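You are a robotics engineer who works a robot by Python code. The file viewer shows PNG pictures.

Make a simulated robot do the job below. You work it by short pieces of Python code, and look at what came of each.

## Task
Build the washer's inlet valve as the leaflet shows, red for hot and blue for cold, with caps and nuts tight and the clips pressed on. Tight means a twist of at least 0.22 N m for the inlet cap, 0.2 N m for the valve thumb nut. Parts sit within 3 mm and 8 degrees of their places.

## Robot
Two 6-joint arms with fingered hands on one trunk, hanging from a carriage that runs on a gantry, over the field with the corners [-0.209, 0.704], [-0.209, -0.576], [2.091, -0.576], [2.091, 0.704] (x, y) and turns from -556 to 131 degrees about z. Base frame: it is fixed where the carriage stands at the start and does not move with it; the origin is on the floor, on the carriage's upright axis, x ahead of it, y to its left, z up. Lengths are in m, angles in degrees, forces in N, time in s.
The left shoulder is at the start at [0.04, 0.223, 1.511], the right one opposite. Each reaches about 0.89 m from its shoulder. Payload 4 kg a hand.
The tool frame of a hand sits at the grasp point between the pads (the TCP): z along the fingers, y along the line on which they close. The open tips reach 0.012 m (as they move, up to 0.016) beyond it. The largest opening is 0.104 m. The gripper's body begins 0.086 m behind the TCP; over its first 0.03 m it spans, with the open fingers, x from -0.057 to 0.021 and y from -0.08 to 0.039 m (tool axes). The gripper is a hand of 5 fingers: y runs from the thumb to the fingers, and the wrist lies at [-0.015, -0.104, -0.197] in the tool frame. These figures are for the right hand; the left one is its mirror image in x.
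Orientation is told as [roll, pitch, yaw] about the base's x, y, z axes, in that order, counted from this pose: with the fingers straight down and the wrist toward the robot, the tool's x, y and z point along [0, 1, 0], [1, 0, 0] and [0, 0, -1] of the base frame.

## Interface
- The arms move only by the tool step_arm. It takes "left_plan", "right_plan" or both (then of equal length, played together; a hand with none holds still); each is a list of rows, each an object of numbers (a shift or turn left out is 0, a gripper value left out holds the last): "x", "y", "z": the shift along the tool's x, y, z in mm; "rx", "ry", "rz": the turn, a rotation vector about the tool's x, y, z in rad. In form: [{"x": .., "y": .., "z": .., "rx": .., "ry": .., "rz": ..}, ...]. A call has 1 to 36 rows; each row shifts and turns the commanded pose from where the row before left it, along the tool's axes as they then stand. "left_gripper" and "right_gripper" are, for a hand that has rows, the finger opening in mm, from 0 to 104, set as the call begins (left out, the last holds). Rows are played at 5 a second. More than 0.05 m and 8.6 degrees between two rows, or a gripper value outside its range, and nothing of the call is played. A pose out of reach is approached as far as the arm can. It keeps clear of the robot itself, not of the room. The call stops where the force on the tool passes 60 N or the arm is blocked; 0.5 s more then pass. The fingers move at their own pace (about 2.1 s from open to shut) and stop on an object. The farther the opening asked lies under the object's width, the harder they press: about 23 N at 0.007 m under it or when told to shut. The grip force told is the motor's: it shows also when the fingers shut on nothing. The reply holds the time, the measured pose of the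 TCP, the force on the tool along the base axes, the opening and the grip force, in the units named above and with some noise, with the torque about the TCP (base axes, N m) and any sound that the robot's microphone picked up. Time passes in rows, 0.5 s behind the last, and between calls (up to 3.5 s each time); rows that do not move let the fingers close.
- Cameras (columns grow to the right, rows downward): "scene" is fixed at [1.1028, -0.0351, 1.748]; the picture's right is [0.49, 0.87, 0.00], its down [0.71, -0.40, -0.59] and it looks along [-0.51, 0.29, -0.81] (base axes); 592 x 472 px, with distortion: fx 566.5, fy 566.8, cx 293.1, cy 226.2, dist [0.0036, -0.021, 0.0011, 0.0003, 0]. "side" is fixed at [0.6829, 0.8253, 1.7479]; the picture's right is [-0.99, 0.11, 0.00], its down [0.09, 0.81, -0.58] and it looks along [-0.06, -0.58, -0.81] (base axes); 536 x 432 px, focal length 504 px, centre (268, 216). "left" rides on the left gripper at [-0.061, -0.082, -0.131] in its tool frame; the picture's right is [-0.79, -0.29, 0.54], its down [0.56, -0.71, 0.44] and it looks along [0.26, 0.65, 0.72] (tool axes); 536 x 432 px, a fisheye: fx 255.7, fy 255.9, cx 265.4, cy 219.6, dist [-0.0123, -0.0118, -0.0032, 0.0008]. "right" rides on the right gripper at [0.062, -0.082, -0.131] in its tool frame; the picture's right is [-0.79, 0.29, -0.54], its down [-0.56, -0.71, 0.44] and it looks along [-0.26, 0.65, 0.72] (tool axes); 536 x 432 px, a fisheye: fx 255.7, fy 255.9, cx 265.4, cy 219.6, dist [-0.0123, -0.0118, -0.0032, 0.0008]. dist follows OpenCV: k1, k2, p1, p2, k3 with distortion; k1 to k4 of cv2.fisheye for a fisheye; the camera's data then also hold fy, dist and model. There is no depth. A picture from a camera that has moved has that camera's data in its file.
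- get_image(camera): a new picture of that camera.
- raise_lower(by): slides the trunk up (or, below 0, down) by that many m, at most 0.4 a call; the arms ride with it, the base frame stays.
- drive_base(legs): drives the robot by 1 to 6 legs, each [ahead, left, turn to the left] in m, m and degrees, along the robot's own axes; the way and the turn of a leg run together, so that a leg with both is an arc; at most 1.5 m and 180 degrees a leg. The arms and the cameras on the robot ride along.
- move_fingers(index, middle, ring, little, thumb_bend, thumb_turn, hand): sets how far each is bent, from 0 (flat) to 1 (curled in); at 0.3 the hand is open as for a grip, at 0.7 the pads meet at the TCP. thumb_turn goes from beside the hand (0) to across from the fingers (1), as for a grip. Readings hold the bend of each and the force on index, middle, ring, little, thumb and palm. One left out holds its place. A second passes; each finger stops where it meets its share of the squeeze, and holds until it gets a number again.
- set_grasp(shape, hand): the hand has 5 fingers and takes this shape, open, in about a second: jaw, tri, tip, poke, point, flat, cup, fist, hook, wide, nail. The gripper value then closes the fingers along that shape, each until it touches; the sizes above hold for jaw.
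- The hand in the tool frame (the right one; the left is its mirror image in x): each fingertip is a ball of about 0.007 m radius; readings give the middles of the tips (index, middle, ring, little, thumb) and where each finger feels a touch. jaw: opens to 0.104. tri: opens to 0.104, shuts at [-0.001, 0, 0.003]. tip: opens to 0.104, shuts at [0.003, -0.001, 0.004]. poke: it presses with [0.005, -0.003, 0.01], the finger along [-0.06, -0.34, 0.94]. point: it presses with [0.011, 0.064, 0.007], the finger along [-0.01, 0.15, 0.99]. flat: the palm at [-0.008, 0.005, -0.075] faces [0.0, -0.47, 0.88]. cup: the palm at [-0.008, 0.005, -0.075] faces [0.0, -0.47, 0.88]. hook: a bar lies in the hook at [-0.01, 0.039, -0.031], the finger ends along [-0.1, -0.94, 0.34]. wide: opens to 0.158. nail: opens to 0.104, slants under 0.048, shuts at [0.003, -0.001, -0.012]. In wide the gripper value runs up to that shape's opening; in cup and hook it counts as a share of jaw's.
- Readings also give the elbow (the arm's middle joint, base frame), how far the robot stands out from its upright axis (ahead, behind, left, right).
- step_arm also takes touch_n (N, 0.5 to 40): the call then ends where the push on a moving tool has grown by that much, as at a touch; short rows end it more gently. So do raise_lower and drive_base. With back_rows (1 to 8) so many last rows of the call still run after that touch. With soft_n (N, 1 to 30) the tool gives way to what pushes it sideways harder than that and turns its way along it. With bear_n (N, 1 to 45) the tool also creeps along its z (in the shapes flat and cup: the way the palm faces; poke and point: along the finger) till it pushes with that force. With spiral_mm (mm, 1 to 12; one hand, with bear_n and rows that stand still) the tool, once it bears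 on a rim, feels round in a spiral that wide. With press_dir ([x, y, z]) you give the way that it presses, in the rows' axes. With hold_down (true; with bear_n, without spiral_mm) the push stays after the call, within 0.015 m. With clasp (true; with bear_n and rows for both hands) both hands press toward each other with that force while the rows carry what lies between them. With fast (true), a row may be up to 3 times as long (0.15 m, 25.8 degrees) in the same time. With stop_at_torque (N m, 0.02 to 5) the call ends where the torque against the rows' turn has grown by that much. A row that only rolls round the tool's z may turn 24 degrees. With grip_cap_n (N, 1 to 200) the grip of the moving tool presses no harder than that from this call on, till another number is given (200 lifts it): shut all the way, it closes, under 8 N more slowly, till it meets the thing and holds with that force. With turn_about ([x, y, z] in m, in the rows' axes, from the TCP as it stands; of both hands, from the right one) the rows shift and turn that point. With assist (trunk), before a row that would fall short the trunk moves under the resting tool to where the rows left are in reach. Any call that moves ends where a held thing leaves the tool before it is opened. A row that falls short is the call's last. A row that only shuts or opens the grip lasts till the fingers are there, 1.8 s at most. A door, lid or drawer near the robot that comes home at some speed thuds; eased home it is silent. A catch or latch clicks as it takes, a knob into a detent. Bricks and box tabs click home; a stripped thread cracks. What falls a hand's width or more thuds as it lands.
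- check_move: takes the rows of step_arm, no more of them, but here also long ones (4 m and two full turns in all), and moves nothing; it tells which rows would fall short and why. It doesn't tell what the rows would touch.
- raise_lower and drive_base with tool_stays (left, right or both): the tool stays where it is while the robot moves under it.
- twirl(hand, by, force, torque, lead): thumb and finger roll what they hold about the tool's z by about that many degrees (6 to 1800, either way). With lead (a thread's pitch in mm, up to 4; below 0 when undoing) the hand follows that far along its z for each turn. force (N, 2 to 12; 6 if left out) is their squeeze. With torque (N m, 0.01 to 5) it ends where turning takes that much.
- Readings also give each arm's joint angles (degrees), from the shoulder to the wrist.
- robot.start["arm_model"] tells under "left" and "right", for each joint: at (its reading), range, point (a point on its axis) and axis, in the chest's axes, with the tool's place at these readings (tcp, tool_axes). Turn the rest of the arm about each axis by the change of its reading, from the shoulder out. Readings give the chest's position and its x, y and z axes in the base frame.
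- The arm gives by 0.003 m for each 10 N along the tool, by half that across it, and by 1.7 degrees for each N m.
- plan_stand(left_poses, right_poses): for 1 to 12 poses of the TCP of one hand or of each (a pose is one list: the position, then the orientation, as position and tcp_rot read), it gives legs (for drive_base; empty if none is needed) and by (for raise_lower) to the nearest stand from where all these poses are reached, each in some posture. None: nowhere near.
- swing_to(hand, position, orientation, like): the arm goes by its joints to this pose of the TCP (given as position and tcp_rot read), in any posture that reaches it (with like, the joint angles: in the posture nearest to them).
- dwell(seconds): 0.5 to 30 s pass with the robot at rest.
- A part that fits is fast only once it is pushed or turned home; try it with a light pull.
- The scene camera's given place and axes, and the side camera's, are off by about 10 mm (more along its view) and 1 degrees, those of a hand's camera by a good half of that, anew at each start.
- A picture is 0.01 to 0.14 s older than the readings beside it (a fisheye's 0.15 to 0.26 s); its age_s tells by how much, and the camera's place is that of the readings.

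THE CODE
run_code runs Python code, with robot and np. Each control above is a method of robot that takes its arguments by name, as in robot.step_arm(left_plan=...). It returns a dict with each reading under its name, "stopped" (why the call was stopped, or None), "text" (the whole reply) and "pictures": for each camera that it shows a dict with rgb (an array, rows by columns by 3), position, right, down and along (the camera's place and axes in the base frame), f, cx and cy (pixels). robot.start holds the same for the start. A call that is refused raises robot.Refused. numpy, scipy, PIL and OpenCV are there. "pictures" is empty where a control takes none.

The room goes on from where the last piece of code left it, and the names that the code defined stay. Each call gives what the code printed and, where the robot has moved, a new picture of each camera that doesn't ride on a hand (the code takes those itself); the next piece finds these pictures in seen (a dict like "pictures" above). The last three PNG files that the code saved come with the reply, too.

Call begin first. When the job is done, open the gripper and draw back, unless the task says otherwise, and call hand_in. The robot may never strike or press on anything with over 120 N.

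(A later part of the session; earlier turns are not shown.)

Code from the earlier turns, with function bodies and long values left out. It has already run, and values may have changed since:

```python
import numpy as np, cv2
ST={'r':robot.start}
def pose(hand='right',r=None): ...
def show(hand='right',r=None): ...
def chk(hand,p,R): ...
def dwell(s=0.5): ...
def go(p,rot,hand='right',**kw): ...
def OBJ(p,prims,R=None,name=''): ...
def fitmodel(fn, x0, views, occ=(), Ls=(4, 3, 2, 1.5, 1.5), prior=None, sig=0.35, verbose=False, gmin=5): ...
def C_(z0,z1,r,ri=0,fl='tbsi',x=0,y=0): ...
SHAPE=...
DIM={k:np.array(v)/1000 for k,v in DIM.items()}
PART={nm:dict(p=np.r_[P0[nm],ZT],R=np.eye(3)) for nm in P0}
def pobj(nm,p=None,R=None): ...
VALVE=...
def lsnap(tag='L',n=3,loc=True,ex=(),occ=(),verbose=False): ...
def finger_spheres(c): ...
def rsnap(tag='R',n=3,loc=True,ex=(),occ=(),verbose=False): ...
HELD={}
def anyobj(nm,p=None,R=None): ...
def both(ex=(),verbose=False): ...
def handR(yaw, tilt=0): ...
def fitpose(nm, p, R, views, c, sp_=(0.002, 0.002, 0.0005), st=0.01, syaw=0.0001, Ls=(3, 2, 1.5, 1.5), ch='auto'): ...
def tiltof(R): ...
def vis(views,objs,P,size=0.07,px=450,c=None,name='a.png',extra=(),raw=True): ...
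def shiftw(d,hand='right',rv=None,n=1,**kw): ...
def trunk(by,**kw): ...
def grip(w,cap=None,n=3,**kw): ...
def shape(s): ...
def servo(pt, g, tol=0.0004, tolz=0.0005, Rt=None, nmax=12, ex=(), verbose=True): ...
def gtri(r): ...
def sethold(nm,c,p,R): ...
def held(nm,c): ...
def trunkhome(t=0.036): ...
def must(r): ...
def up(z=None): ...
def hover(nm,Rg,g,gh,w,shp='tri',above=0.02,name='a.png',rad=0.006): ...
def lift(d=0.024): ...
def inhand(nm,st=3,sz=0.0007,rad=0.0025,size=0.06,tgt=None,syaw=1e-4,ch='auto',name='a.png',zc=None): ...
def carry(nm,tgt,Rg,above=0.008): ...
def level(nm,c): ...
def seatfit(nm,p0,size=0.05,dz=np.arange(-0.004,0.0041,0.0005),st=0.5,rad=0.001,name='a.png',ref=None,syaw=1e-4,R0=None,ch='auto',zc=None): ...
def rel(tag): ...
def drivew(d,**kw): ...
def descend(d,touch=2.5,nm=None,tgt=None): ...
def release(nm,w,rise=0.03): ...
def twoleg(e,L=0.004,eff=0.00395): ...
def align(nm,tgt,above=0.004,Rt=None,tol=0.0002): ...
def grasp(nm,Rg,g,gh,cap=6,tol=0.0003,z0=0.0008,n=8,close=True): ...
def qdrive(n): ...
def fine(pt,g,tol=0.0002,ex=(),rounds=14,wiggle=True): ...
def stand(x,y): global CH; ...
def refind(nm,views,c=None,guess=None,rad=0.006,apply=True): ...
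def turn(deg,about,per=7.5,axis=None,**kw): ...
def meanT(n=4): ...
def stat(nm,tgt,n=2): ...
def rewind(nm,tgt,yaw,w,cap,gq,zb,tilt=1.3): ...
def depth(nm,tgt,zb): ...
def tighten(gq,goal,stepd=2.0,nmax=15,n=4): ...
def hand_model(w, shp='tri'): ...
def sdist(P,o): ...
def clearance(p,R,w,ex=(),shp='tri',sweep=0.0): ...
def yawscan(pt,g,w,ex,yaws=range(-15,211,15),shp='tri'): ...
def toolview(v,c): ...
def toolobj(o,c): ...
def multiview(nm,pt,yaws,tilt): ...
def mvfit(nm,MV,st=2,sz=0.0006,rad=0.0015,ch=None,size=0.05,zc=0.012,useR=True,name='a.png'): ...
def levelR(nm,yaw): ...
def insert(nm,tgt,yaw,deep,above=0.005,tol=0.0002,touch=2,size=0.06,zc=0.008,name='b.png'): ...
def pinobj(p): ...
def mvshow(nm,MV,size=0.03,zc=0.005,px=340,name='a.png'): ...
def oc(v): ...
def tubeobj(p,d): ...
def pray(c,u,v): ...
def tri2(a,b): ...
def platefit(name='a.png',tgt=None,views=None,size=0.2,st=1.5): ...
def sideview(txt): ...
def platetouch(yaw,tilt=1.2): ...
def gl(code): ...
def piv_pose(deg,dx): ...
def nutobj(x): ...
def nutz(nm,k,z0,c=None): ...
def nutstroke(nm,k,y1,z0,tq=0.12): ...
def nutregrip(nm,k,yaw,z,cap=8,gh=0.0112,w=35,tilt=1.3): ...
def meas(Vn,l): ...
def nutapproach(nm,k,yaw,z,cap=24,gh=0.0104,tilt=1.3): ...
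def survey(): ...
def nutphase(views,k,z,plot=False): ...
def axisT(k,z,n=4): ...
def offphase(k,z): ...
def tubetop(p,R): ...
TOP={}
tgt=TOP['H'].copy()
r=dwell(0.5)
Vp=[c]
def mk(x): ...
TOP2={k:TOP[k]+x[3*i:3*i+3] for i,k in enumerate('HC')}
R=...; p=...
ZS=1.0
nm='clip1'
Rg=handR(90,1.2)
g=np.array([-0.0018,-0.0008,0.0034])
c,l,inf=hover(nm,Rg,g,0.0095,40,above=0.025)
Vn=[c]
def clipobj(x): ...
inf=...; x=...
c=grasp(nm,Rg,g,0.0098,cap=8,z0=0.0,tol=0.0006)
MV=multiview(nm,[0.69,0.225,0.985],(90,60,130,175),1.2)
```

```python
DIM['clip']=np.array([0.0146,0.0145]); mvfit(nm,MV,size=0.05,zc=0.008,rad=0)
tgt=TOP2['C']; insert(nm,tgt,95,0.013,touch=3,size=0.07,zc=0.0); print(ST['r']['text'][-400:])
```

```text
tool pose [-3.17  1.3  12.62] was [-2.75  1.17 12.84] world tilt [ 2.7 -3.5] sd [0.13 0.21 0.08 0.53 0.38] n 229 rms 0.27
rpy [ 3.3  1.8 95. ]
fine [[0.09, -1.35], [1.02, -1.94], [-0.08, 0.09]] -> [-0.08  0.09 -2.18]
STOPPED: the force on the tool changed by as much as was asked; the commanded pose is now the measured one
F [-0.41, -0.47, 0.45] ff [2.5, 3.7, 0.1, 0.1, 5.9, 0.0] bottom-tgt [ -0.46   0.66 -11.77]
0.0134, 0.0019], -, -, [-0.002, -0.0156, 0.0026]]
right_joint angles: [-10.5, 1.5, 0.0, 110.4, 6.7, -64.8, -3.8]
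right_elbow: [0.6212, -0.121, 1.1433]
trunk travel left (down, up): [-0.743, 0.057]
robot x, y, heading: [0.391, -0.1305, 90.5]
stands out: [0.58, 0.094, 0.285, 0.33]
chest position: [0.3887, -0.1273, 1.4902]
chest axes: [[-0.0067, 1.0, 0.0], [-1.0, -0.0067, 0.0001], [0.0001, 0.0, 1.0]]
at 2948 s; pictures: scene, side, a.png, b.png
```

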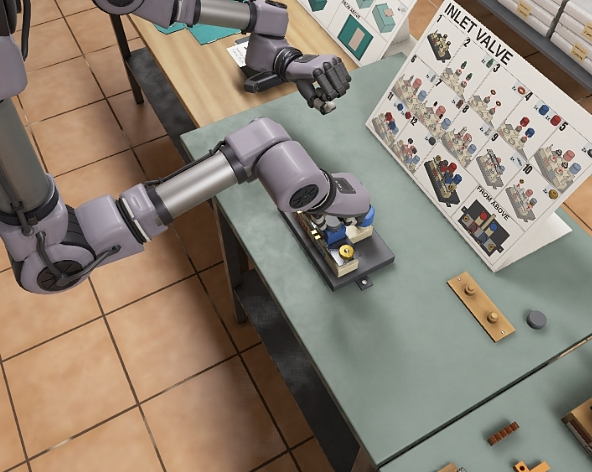

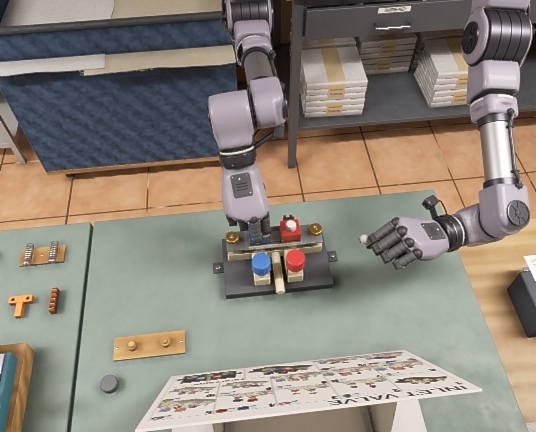

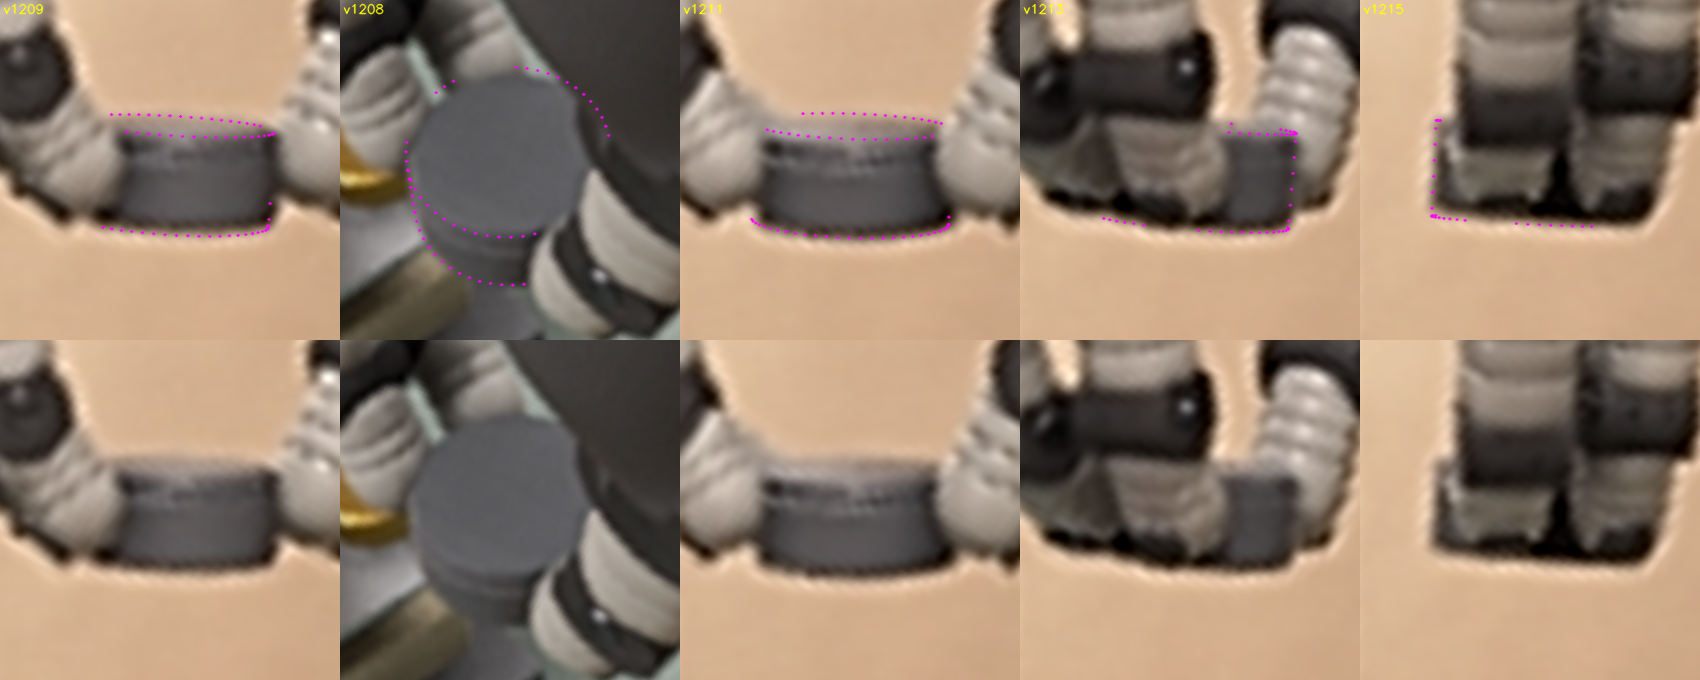

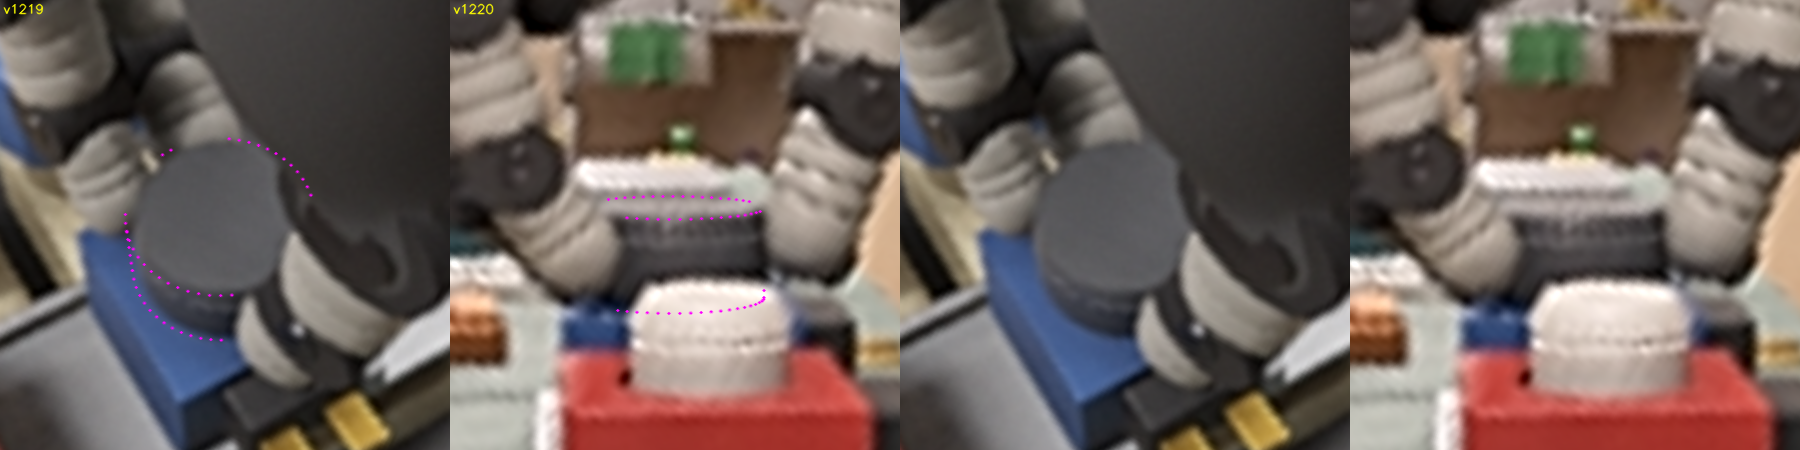

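```python
release(nm,42,0.03); shiftw([0,0,0.012]); trunkhome()
def clipz(nm,k,name='b.png'):
    c,l=both(ex=(nm,)); p0=np.r_[TOP2[k][:2],0.951]
    p,R,inf=fitpose(nm,p0,np.eye(3),[c,l],c,sp_=(0.0005,0.0005,0.002),st=2,Ls=(3,2,1.5,1.2))
    print(nm,'offset',np.round((p-TOP2[k])*1000,2),'z',round(p[2],5),tiltof(R),inf['n'],round(inf['rms'],2)); PART[nm]['p']=p; PART[nm]['R']=R
    vis([c,l],[pobj(nm)],p+[0,0,0.003],0.07,c=c,name=name); return p
must(go([0.668,0.31,0.995],handR(90,0))); p=clipz(nm,'C')
up(1.01); shape('poke'); r=dwell(0.5); print(r['text'])
```

```text
clip1 offset [  0.35   0.02 -11.89] z 0.95046 [1.4 1.4] 180 0.23
t: 2957.8
left_position: [0.4791, 0.4055, 1.032]
left_tcp_rot: [-4.7, -61.6, 19.0]
left_ft_force: [-0.2, 0.6, -0.1]
left_mean force: [-0.03, 0.22, -0.35]
left_wrist_torque: [0.03, 0.01, 0.02]
left_width: 0.0959
left_gripper_force: 0.1
left_shape: fist
left_bend: [1.0, 1.0, 1.0, 1.0, 0.86, 0.85]
left_finger forces: [0.0, 0.0, 0.0, 0.0, 0.0, 0.1]
left_fingertips: [[-0.0064, -0.005, -0.0585], [0.0096, -0.0065, -0.0566], [0.0256, -0.0101, -0.0629], [0.0422, -0.0114, -0.0665], [-0.0204, 0.0182, -0.0204]]
left_joint angles: [32.7, -7.5, 0.0, 33.1, 100.4, -74.3, -115.6]
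left_elbow: [0.2074, 0.1201, 1.2395]
right_position: [0.667, 0.311, 1.0094]
right_tcp_rot: [-0.2, -0.3, 90.2]
right_ft_force: [-0.2, 0.2, -0.2]
right_mean force: [0.45, 0.4, 0.02]
right_wrist_torque: [0.01, 0.01, 0.04]
right_width: 0.0
right_gripper_force: 0.0
right_shape: poke
right_bend: [0.72, 0.93, 0.95, 0.96, 1.0, 1.0]
right_finger forces: [0.1, 0.0, 0.1, 0.1, 0.1, 0.0]
right_fingertips: [[0.0052, 0.0002, 0.0033], [-0.01, -0.0046, -0.0478], [-0.0261, -0.007, -0.0547], [-0.0422, -0.0086, -0.0624], [0.0063, -0.0037, -0.0411]]
right_joint angles: [-8.0, 1.8, 0.0, 110.9, 1.0, -65.6, 0.9]
right_elbow: [0.6239, -0.1034, 1.1666]
trunk travel left (down, up): [-0.764, 0.036]
robot x, y, heading: [0.3911, -0.1305, 90.5]
stands out: [0.581, 0.094, 0.285, 0.342]
chest position: [0.3886, -0.1283, 1.511]
chest axes: [[-0.0067, 1.0, 0.0], [-1.0, -0.0067, 0.0], [0.0, 0.0, 1.0]]
at 2958 s; pictures: scene, side, b.png
```

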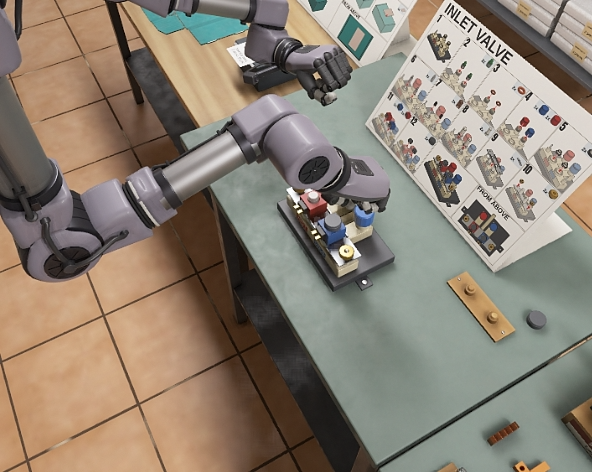

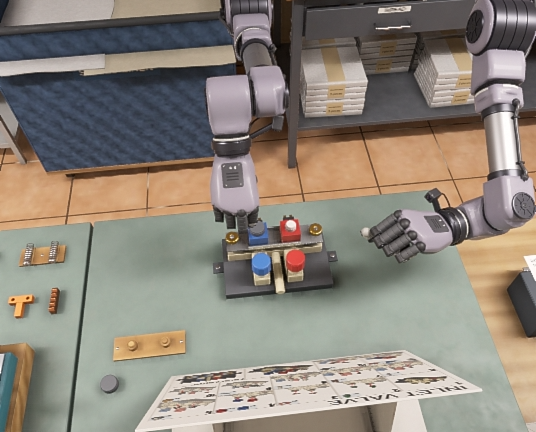

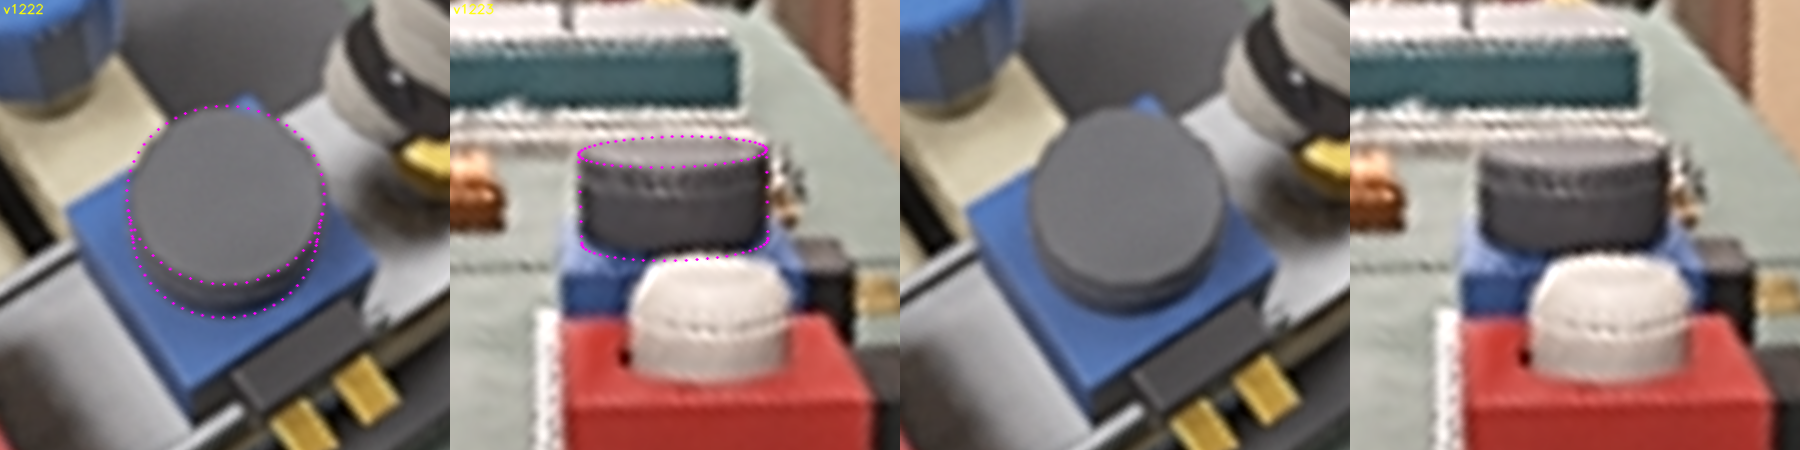

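```python
KNOWN=set(ln.split(':')[0] for ln in r['text'].split('\n'))
def upd(r):
    if 'right_position' in r: ST['r']=r
    if r.get('stopped'): print('STOPPED:',r['stopped'])
    for ln in r['text'].split('\n'):
        if ln.split(':')[0] not in KNOWN and ln.strip() and not (r.get('stopped') and r['stopped'] in ln): print('  >>',ln[:200])
    return r
def press(nm,yaw,forces,tilt=15):
    Rg=handR(yaw,tilt); ball=np.array([0.0052,0.0002,0.0033]); top=PART[nm]['p']+[0,0,0.0146]; tg=top+[0,0,0.007+0.006]
    t=tg-Rg@ball; must(go([t[0],t[1],1.0],Rg)); must(go(t,Rg,step_=0.012))
    c=servo(tg,ball,tol=0.0008,tolz=0.0015,nmax=4,ex=(nm,),verbose=False)
    trunk(-0.012,touch_n=2)
    for f in forces:
        for it in range(8):
            F=dwell(0.5)['right_mean force']
            if F[2]>f-1: break
            trunk(-min(0.002,max(0.0005,(f-F[2])*0.0003)))
        r=dwell(0.5); c=rsnap(ex=(nm,)); tip=c['p']+c['R']@np.array(c['tips'])[0]
        print('F',r['right_mean force'],'ff',r['right_finger forces'][0],'ball-top',np.round((tip-top)*1000,2))
    l=lsnap(ex=(nm,)); vis([c,l],[pobj(nm)],top,0.07,c=None)
press(nm,95,(5,10,15,20))
```

```text
>> right joints allow a turn about the tool's z of: [30.0, -120.0]
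  >> right joints allow a turn about the tool's z of: [40.0, -130.0]
  >> right joints allow a turn about the tool's z of: [40.0, -130.0]
STOPPED: the force on the tool changed by as much as was asked; the commanded pose is now the measured one
  >> right_touch: [[0.0072, 0.0013, 0.0105], -, -, -, -]
  >> heard: snap
  >> right_touch: [[0.0087, 0.0013, 0.0099], -, -, -, -]
  >> right_touch: [[0.0087, 0.0011, 0.0104], -, -, -, -]
  >> right_touch: [[0.009, 0.001, 0.0095], -, -, -, -]
  >> right_touch: [[0.009, 0.0008, 0.0102], -, -, -, -]
  >> right_touch: [[0.0091, 0.0019, 0.0102], -, -, -, -]
  >> right_touch: [[0.009, 0.0019, 0.0097], -, -, -, -]
  >> right_touch: [[0.0091, 0.0015, 0.0099], -, -, -, -]
F [-0.25, -1.68, 4.59] ff 4.6 ball-top [1.23 0.33 7.27]
  >> right_touch: [[0.0091, 0.0018, 0.0101], -, -, -, -]
  >> right_touch: [[0.0086, 0.0034, 0.011], -, -, -, -]
  >> right_touch: [[0.009, 0.0039, 0.0112], -, -, -, -]
  >> right_touch: [[0.0095, 0.0049, 0.0109], -, -, -, -]
  >> right_touch: [[0.0092, 0.0046, 0.0101], -, -, -, -]
  >> right_touch: [[0.0091, 0.005, 0.0115], -, -, -, -]
  >> right_touch: [[0.0092, 0.0041, 0.0109], -, -, -, -]
F [0.84, -4.12, 9.31] ff 9.1 ball-top [-0.45  1.44  5.6 ]
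  >> right_touch: [[0.0094, 0.0053, 0.0106], -, -, -, -]
  >> right_touch: [[0.01, 0.0048, 0.0114], -, -, -, -]
  >> right_touch: [[0.0095, 0.0048, 0.0106], -, -, -, -]
  >> right_touch: [[0.0099, 0.0045, 0.0106], -, -, -, -]
  >> right_touch: [[0.0097, 0.0054, 0.0112], -, -, -, -]
  >> right_touch: [[0.0102, 0.0043, 0.0103], -, -, -, -]
  >> right_touch: [[0.0101, 0.0051, 0.0104], -, -, -, -]
  >> right_touch: [[0.0101, 0.0055, 0.0109], -, -, -, -]
  >> right_touch: [[0.0104, 0.0049, 0.0107], -, -, -, -]
F [-0.73, -6.27, 15.88] ff 15.5 ball-top [0.91 1.87 6.14]
  >> right_touch: [[0.0105, 0.0045, 0.0107], -, -, -, -]
  >> right_touch: [[0.0095, 0.0038, 0.011], -, -, -, -]
  >> right_touch: [[0.0096, 0.0038, 0.0116], -, -, -, -]
  >> right_touch: [[0.0098, 0.0042, 0.012], -, -, -, -]
  >> right_touch: [[0.0102, 0.0038, 0.0112], -, -, -, -]
  >> right_touch: [[0.0098, 0.0038, 0.0112], -, -, -, -]
  >> right_touch: [[0.0104, 0.0042, 0.0118], -, -, -, -]
F [-0.24, -6.79, 19.66] ff 19.6 ball-top [0.01 1.93 6.13]
at 2979 s; pictures: scene, side, a.png
```

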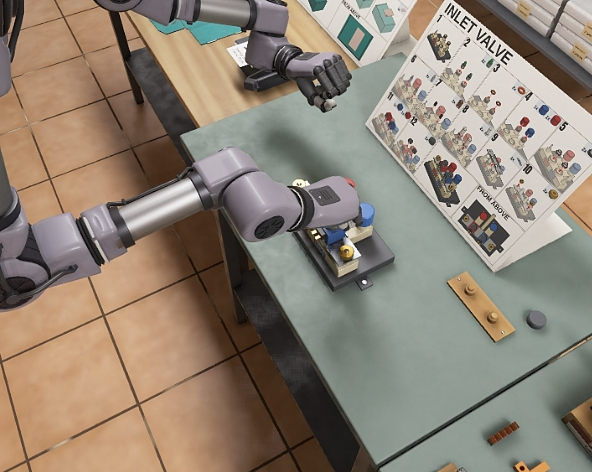

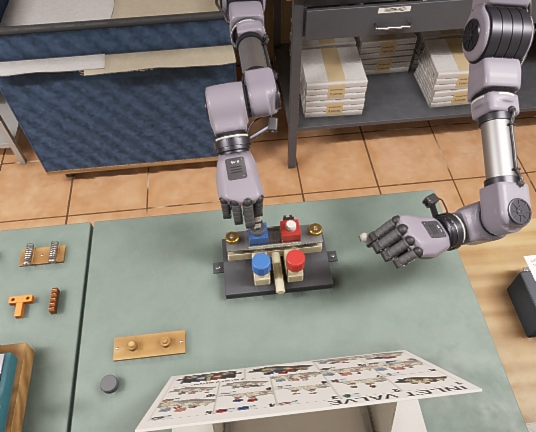

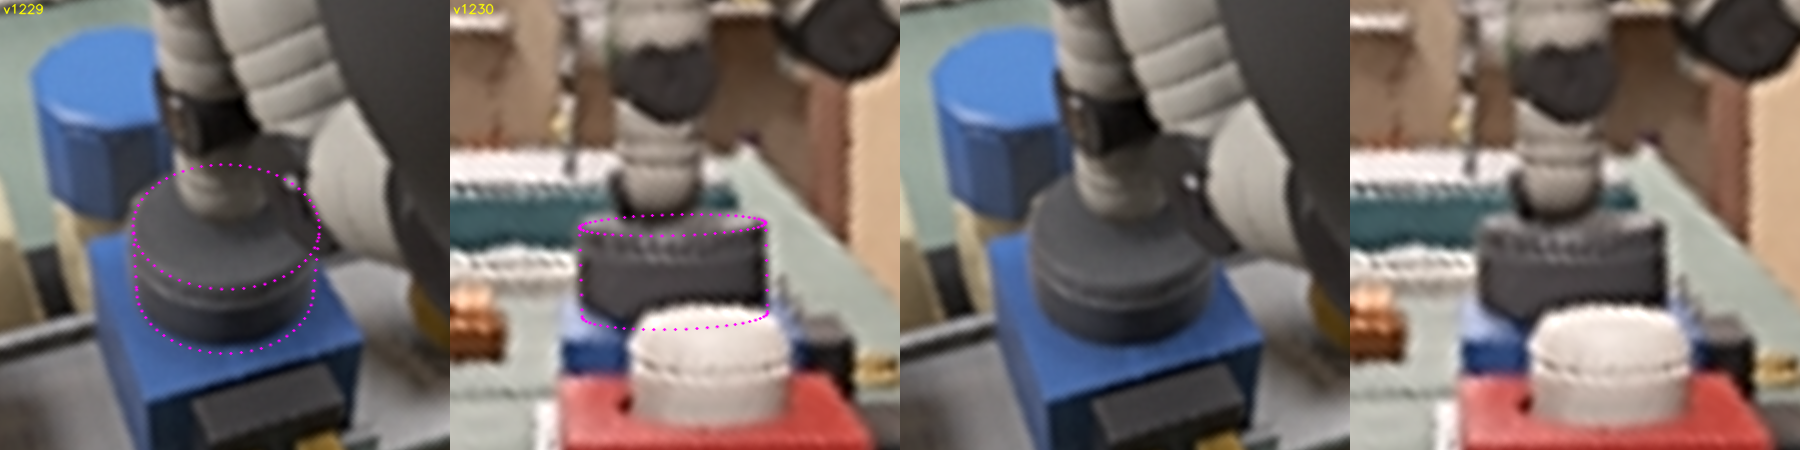

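```python
KNOWN|={'right_touch',"right joints allow a turn about the tool's z of","left joints allow a turn about the tool's z of"}
trunkhome(); up(1.01); must(go([0.668,0.31,1.005],handR(90,0))); shape('tri'); grip(40); p=clipz(nm,'C')
up(1.02); pl,Rl=pose('left'); print(chk('left',pl+[0,-0.07,0.04],Rl))
must(go(pl+[0,-0.07,0.04],Rl,hand='left')); show('left')
stand(0.62,-0.05); show('left')
nm='clip2'; Rg=handR(90,0.8); g=np.array([-0.002,0.0,0.0034]); print(clearance(PART[nm]['p']+[0,0,0.0098]-Rg@g,Rg,42,(nm,),sweep=0.03))
print(chk('right',PART[nm]['p']+[0,0,0.013],Rg))
```

```text
clip1 offset [ -0.17   0.16 -11.29] z 0.95105 [1.4 1.7] 189 0.26
every row is in reach
left fingertips at the last pose, as now bent (base frame): [[0.429, 0.316, 1.097], [0.425, 0.332, 1.094], [0.414, 0.346, 1.094], [0.406, 0.361, 1.094], [0.475, 0.315, 1.1]]
left p [0.4783, 0.3353, 1.074] rot [-4.7, -61.5, 18.9] F [0.0, 0.2, -0.3] T [-0.02, -0.01, -0.05] w 0.0959 gf 0.1 ff [0.0, 0.1, 0.1, 0.0, 0.1, 0.0] q [8.1, -11.3, 0.0, 79.0, 88.6, -73.7, -93.2]
left p [0.7066, 0.4127, 1.0743] rot [-4.8, -61.6, 18.9] F [0.1, 0.2, 0.5] T [0.0, -0.01, 0.0] w 0.0959 gf 0.1 ff [0.0, 0.0, 0.1, 0.0, 0.0, 0.1] q [8.2, -11.2, 0.0, 78.6, 88.8, -73.7, -93.3]
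(np.float64(5.0), 'pegboard')
every row is in reach
right fingertips at the last pose, as now bent (base frame): [[0.925, 0.552, 0.869], [0.943, 0.552, 0.869], [0.959, 0.517, 0.928], [0.975, 0.514, 0.934], [0.933, 0.497, 0.87]]
at 2990 s; pictures: scene, side, b.png
```

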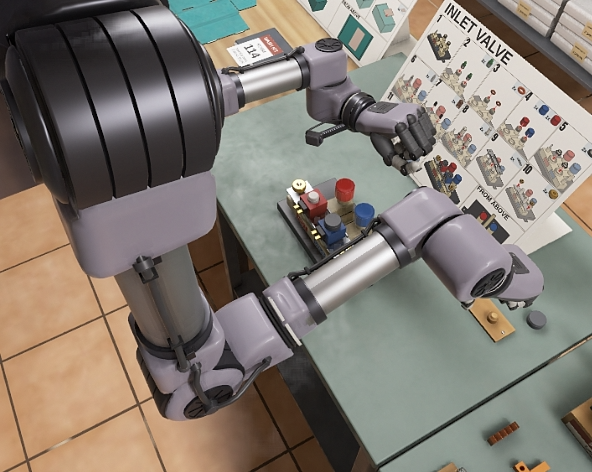

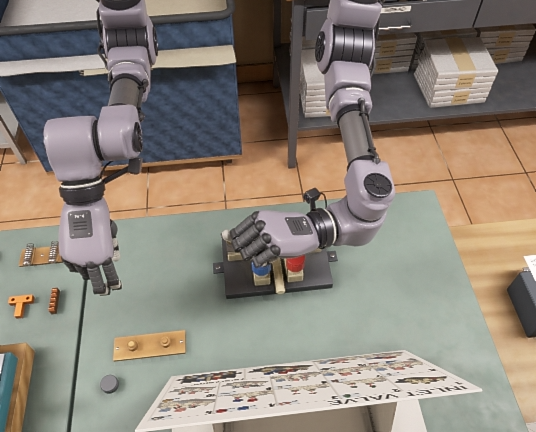

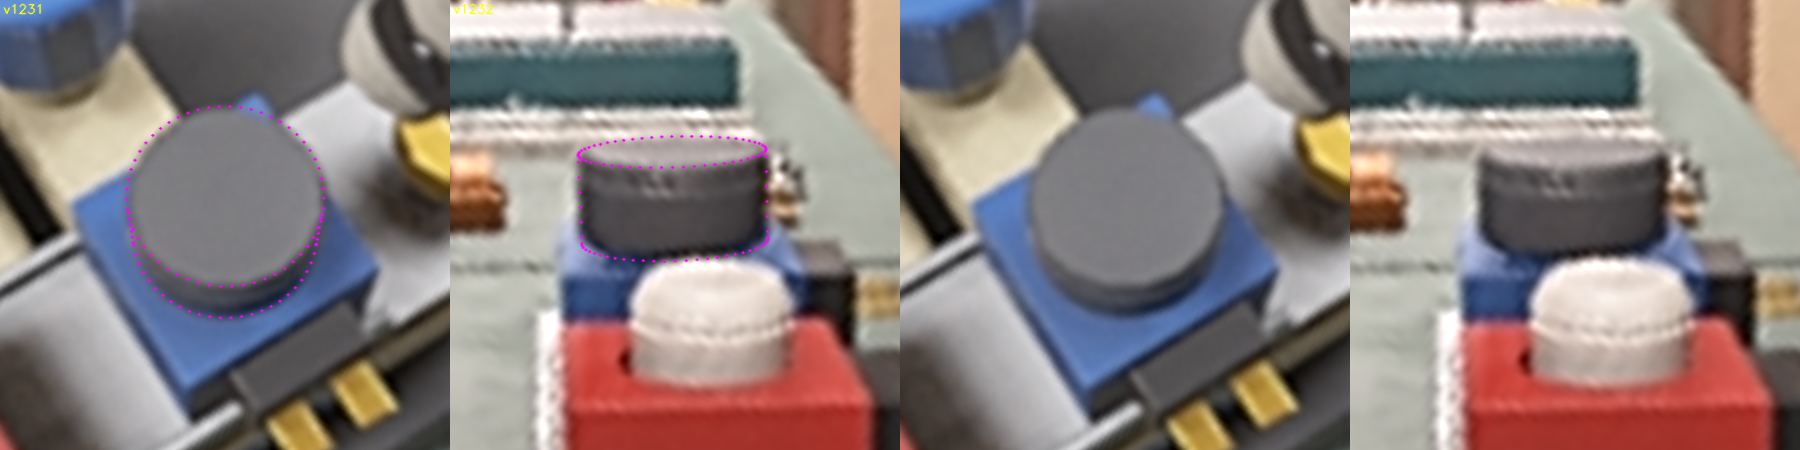

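```python
yawscan(PART[nm]['p']+[0,0,0.0098],g,42,(nm,),yaws=range(45,166,15))
Rg=handR(125,0.8); print(chk('right',PART[nm]['p']+[0,0,0.013],Rg)[:200])
c,l,inf=hover(nm,Rg,g,0.0098,42,above=0.03)
```

```text
45 13.9 pegboard | 60 9.0 pegboard | 75 5.8 pegboard | 90 4.7 pegboard | 105 8.4 pegboard | 120 15.0 pegboard | 135 22.4 pegboard | 150 29.8 pegboard | 165 32.8 pegboard | 
every row is in reach
right fingertips at the last pose, as now bent (base frame): [[0.911, 0.543, 0.869], [0.926, 0.553, 0.869], [0.959, 0.533, 0.928], [0.974, 0.54, 0.934], [0.949, 0.502, 0.87]]
clip2 at [0.934  0.5239] moved [-0.38 -0.55] n 67 rms 0.38
at 2994 s; pictures: scene, side, a.png
```

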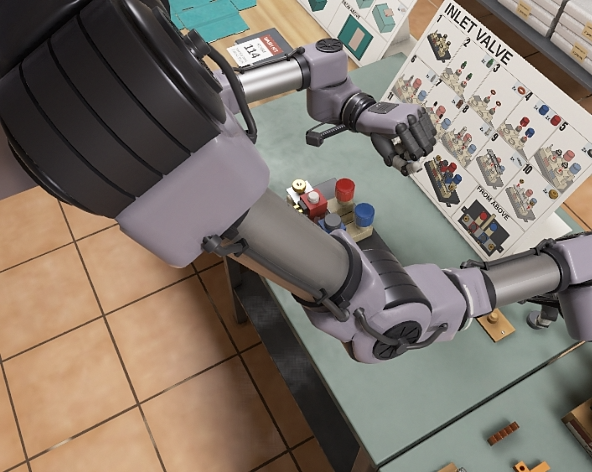

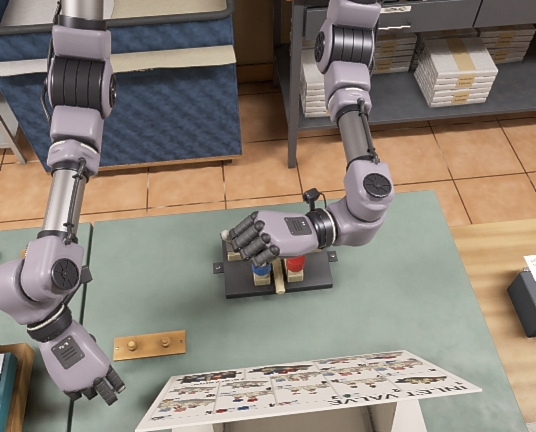

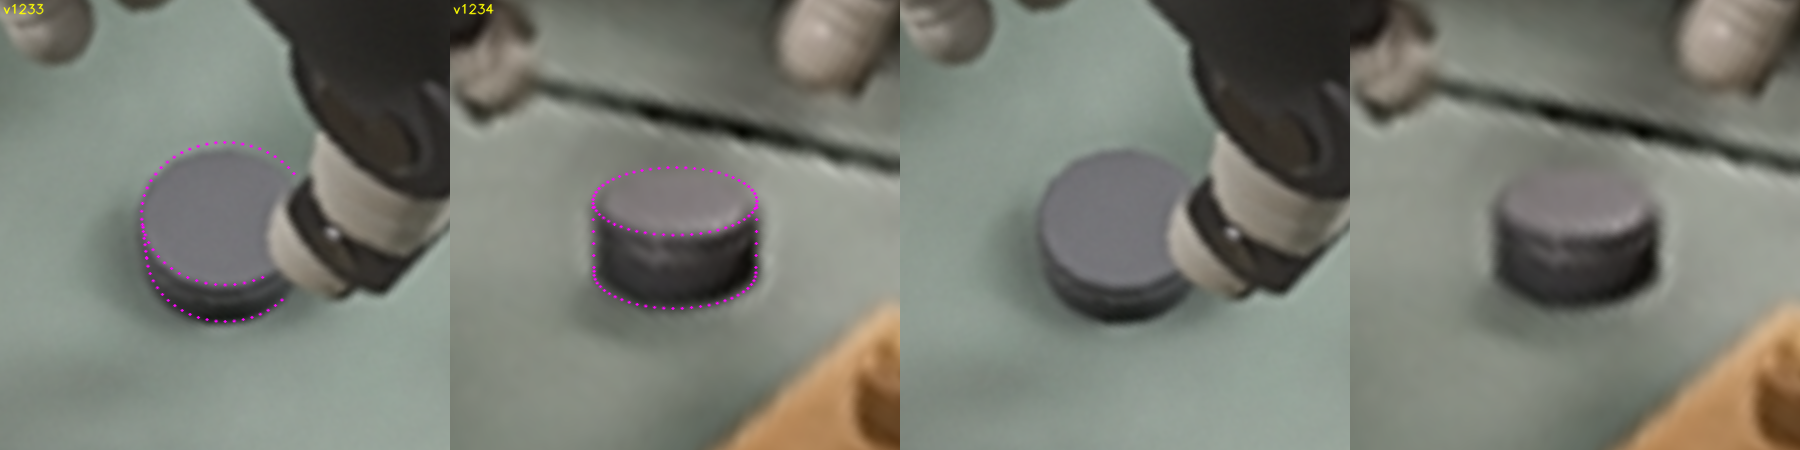

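```python
refind(nm,[c,l],c,rad=0.002)
c=grasp(nm,Rg,g,0.0096,cap=8,z0=0.0,tol=0.0006); ZS=1.01; lift()
must(go([0.92,0.33,ZS],handR(100,0.8))); stand(0.385,-0.125)
pl,Rl=pose('left'); must(go(pl+[0,0.07,-0.04],Rl,hand='left'))
MV=multiview(nm,[0.69,0.225,0.99],(90,60,130,175),1.0); mvfit(nm,MV,size=0.05,zc=0.008,rad=0.0018); mvfit(nm,MV,size=0.05,zc=0.008,rad=0)
```

```text
clip2 at [0.9341 0.524 ] moved [-0.32 -0.52] n 156 rms 0.21
fine [[-0.7, 0.66], [0.93, -0.28], [0.02, -0.4]] -> [ 0.02 -0.4  -2.8 ]
right p [0.9324, 0.5222, 0.8726] rot [-0.4, -0.9, 125.2] F [-0.3, -0.6, 0.5] T [0.0, 0.01, -0.02] w 0.0231 gf 7.7 ff [3.2, 3.7, 0.0, 0.1, 6.5, 0.1] q [29.1, 11.5, 0.0, 41.6, 45.2, -47.7, -62.2]
grasp pt err [-0.25 -0.05 -0.27]
right p [0.931, 0.5217, 1.0118] rot [-0.4, -0.9, 125.1] F [0.1, -0.6, -0.2] T [0.06, 0.0, -0.02] w 0.0229 gf 7.9 ff [3.1, 3.6, 0.1, 0.0, 6.4, 0.1] q [19.7, 14.7, 0.0, 80.0, 37.1, -69.8, -39.5]
tool pose [-2.31  1.3  12.46] was [-1.7  -0.05 13.27] world tilt [2.7 1. ] sd [0.13 0.21 0.09 0.54 0.41] n 225 rms 0.26
tool pose [-2.12  1.76 12.37] was [-2.31  1.3  12.46] world tilt [3.  0.8] sd [0.13 0.2  0.09 0.53 0.42] n 222 rms 0.24
at 3022 s; pictures: scene, side, a.png
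```

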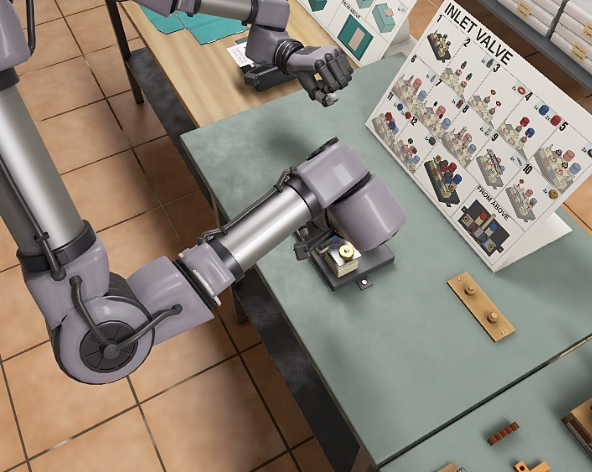

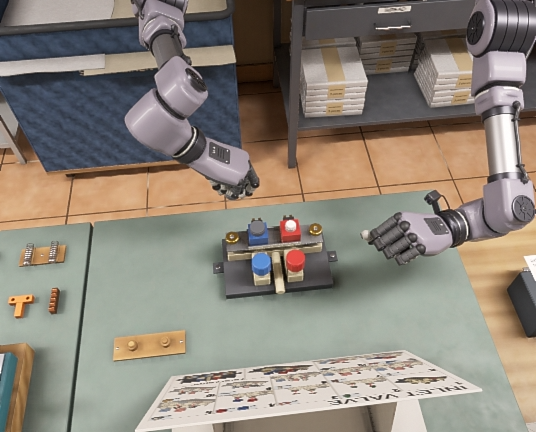

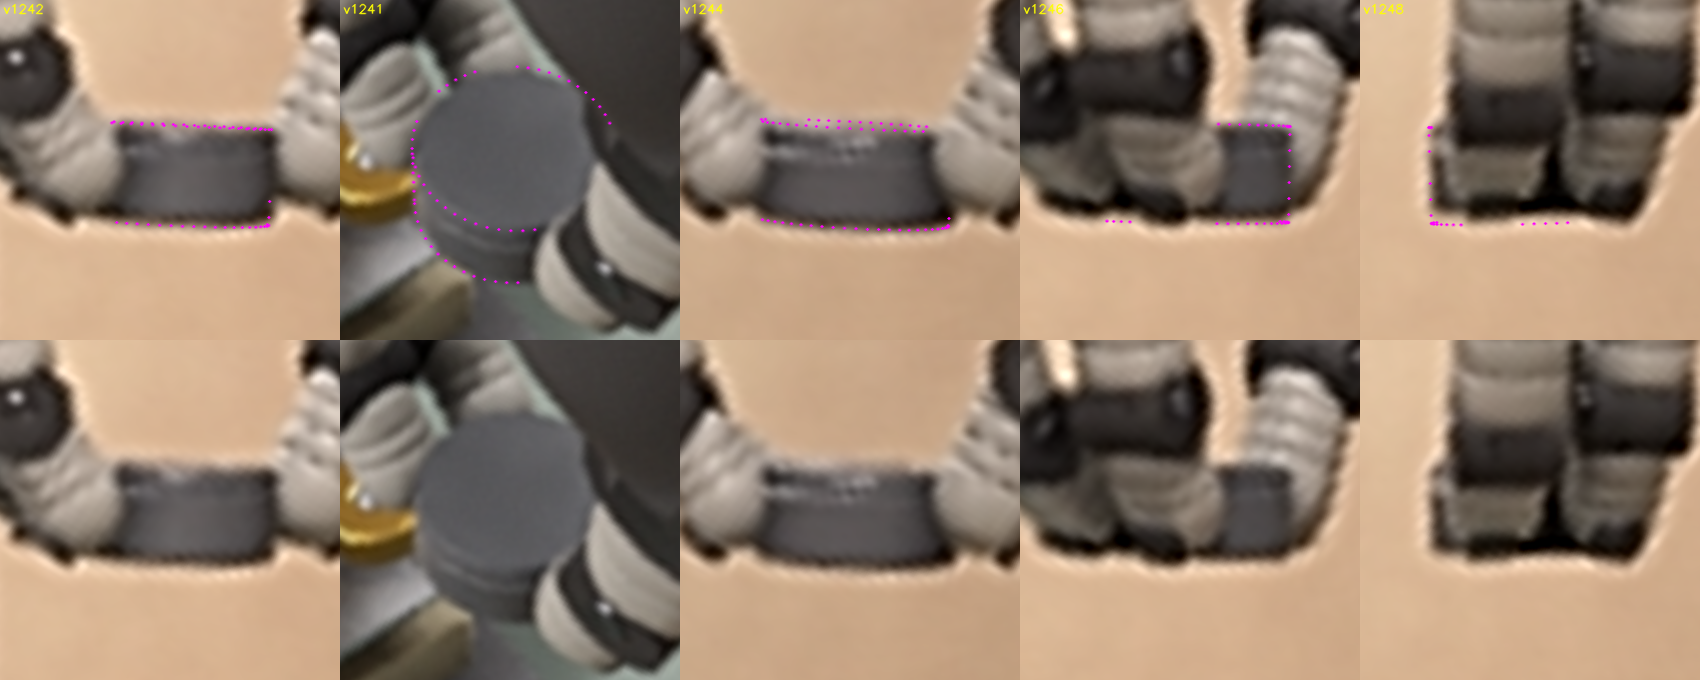

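```python
HELD[nm]=(np.array([-0.0022,0.0011,0.0124]),HELD[nm][1])
must(go([0.67,0.27,ZS],handR(95,0))); stand(0.30,-0.125)
tgt=TOP2['H']; insert(nm,tgt,95,0.013,touch=3,size=0.07,zc=0.0)
```

```text
rpy [-1.1  2.  95. ]
fine [[0.24, -1.38], [-0.15, -0.04]] -> [-0.15 -0.04 -0.56]
STOPPED: the force on the tool changed by as much as was asked; the commanded pose is now the measured one
F [-0.53, -0.08, 0.63] ff [4.5, 3.8, 0.0, 0.0, 6.3, 0.1] bottom-tgt [  0.03   0.61 -11.22]
at 3033 s; pictures: scene, side, b.png
```

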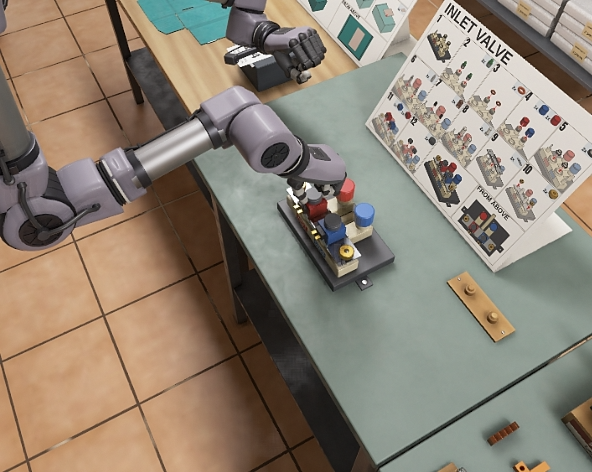

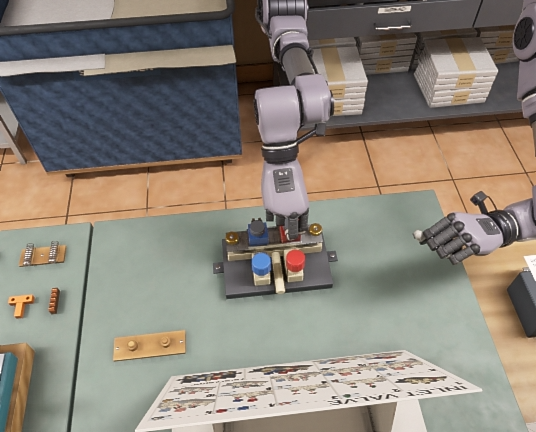

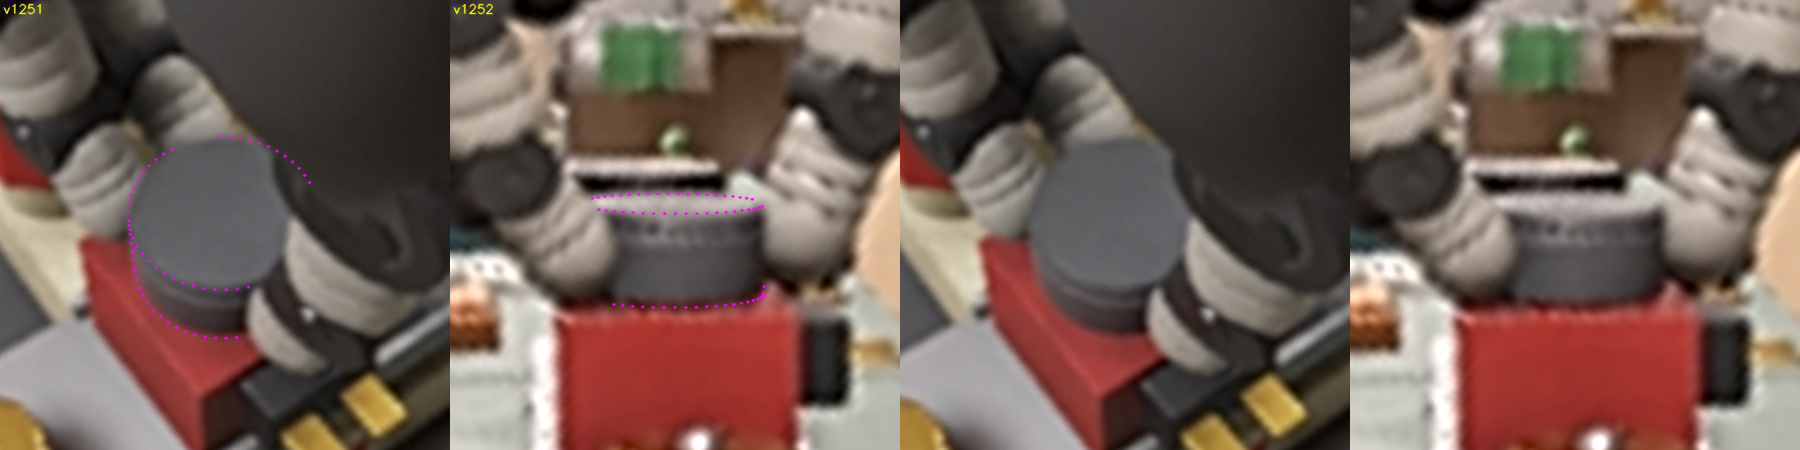

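```python
release(nm,42,0.03); shiftw([0,0,0.012]); trunkhome()
must(go([0.604,0.31,0.995],handR(90,0))); p=clipz(nm,'H')
up(1.01); shape('poke'); dwell(0.5)
press(nm,95,(5,10,20),tilt=10)
```

```text
clip2 offset [  0.21   0.19 -11.71] z 0.95056 [0.1 1.4] 158 0.24
STOPPED: the force on the tool changed by as much as was asked; the commanded pose is now the measured one
  >> heard: snap
F [-0.32, -2.08, 4.44] ff 4.7 ball-top [0.65 0.71 7.03]
F [-0.9, -2.89, 9.6] ff 9.6 ball-top [1.28 0.83 7.04]
F [-2.73, 6.72, 19.63] ff 19.6 ball-top [0.47 0.82 8.57]
at 3065 s; pictures: scene, side, b.png, a.png
```

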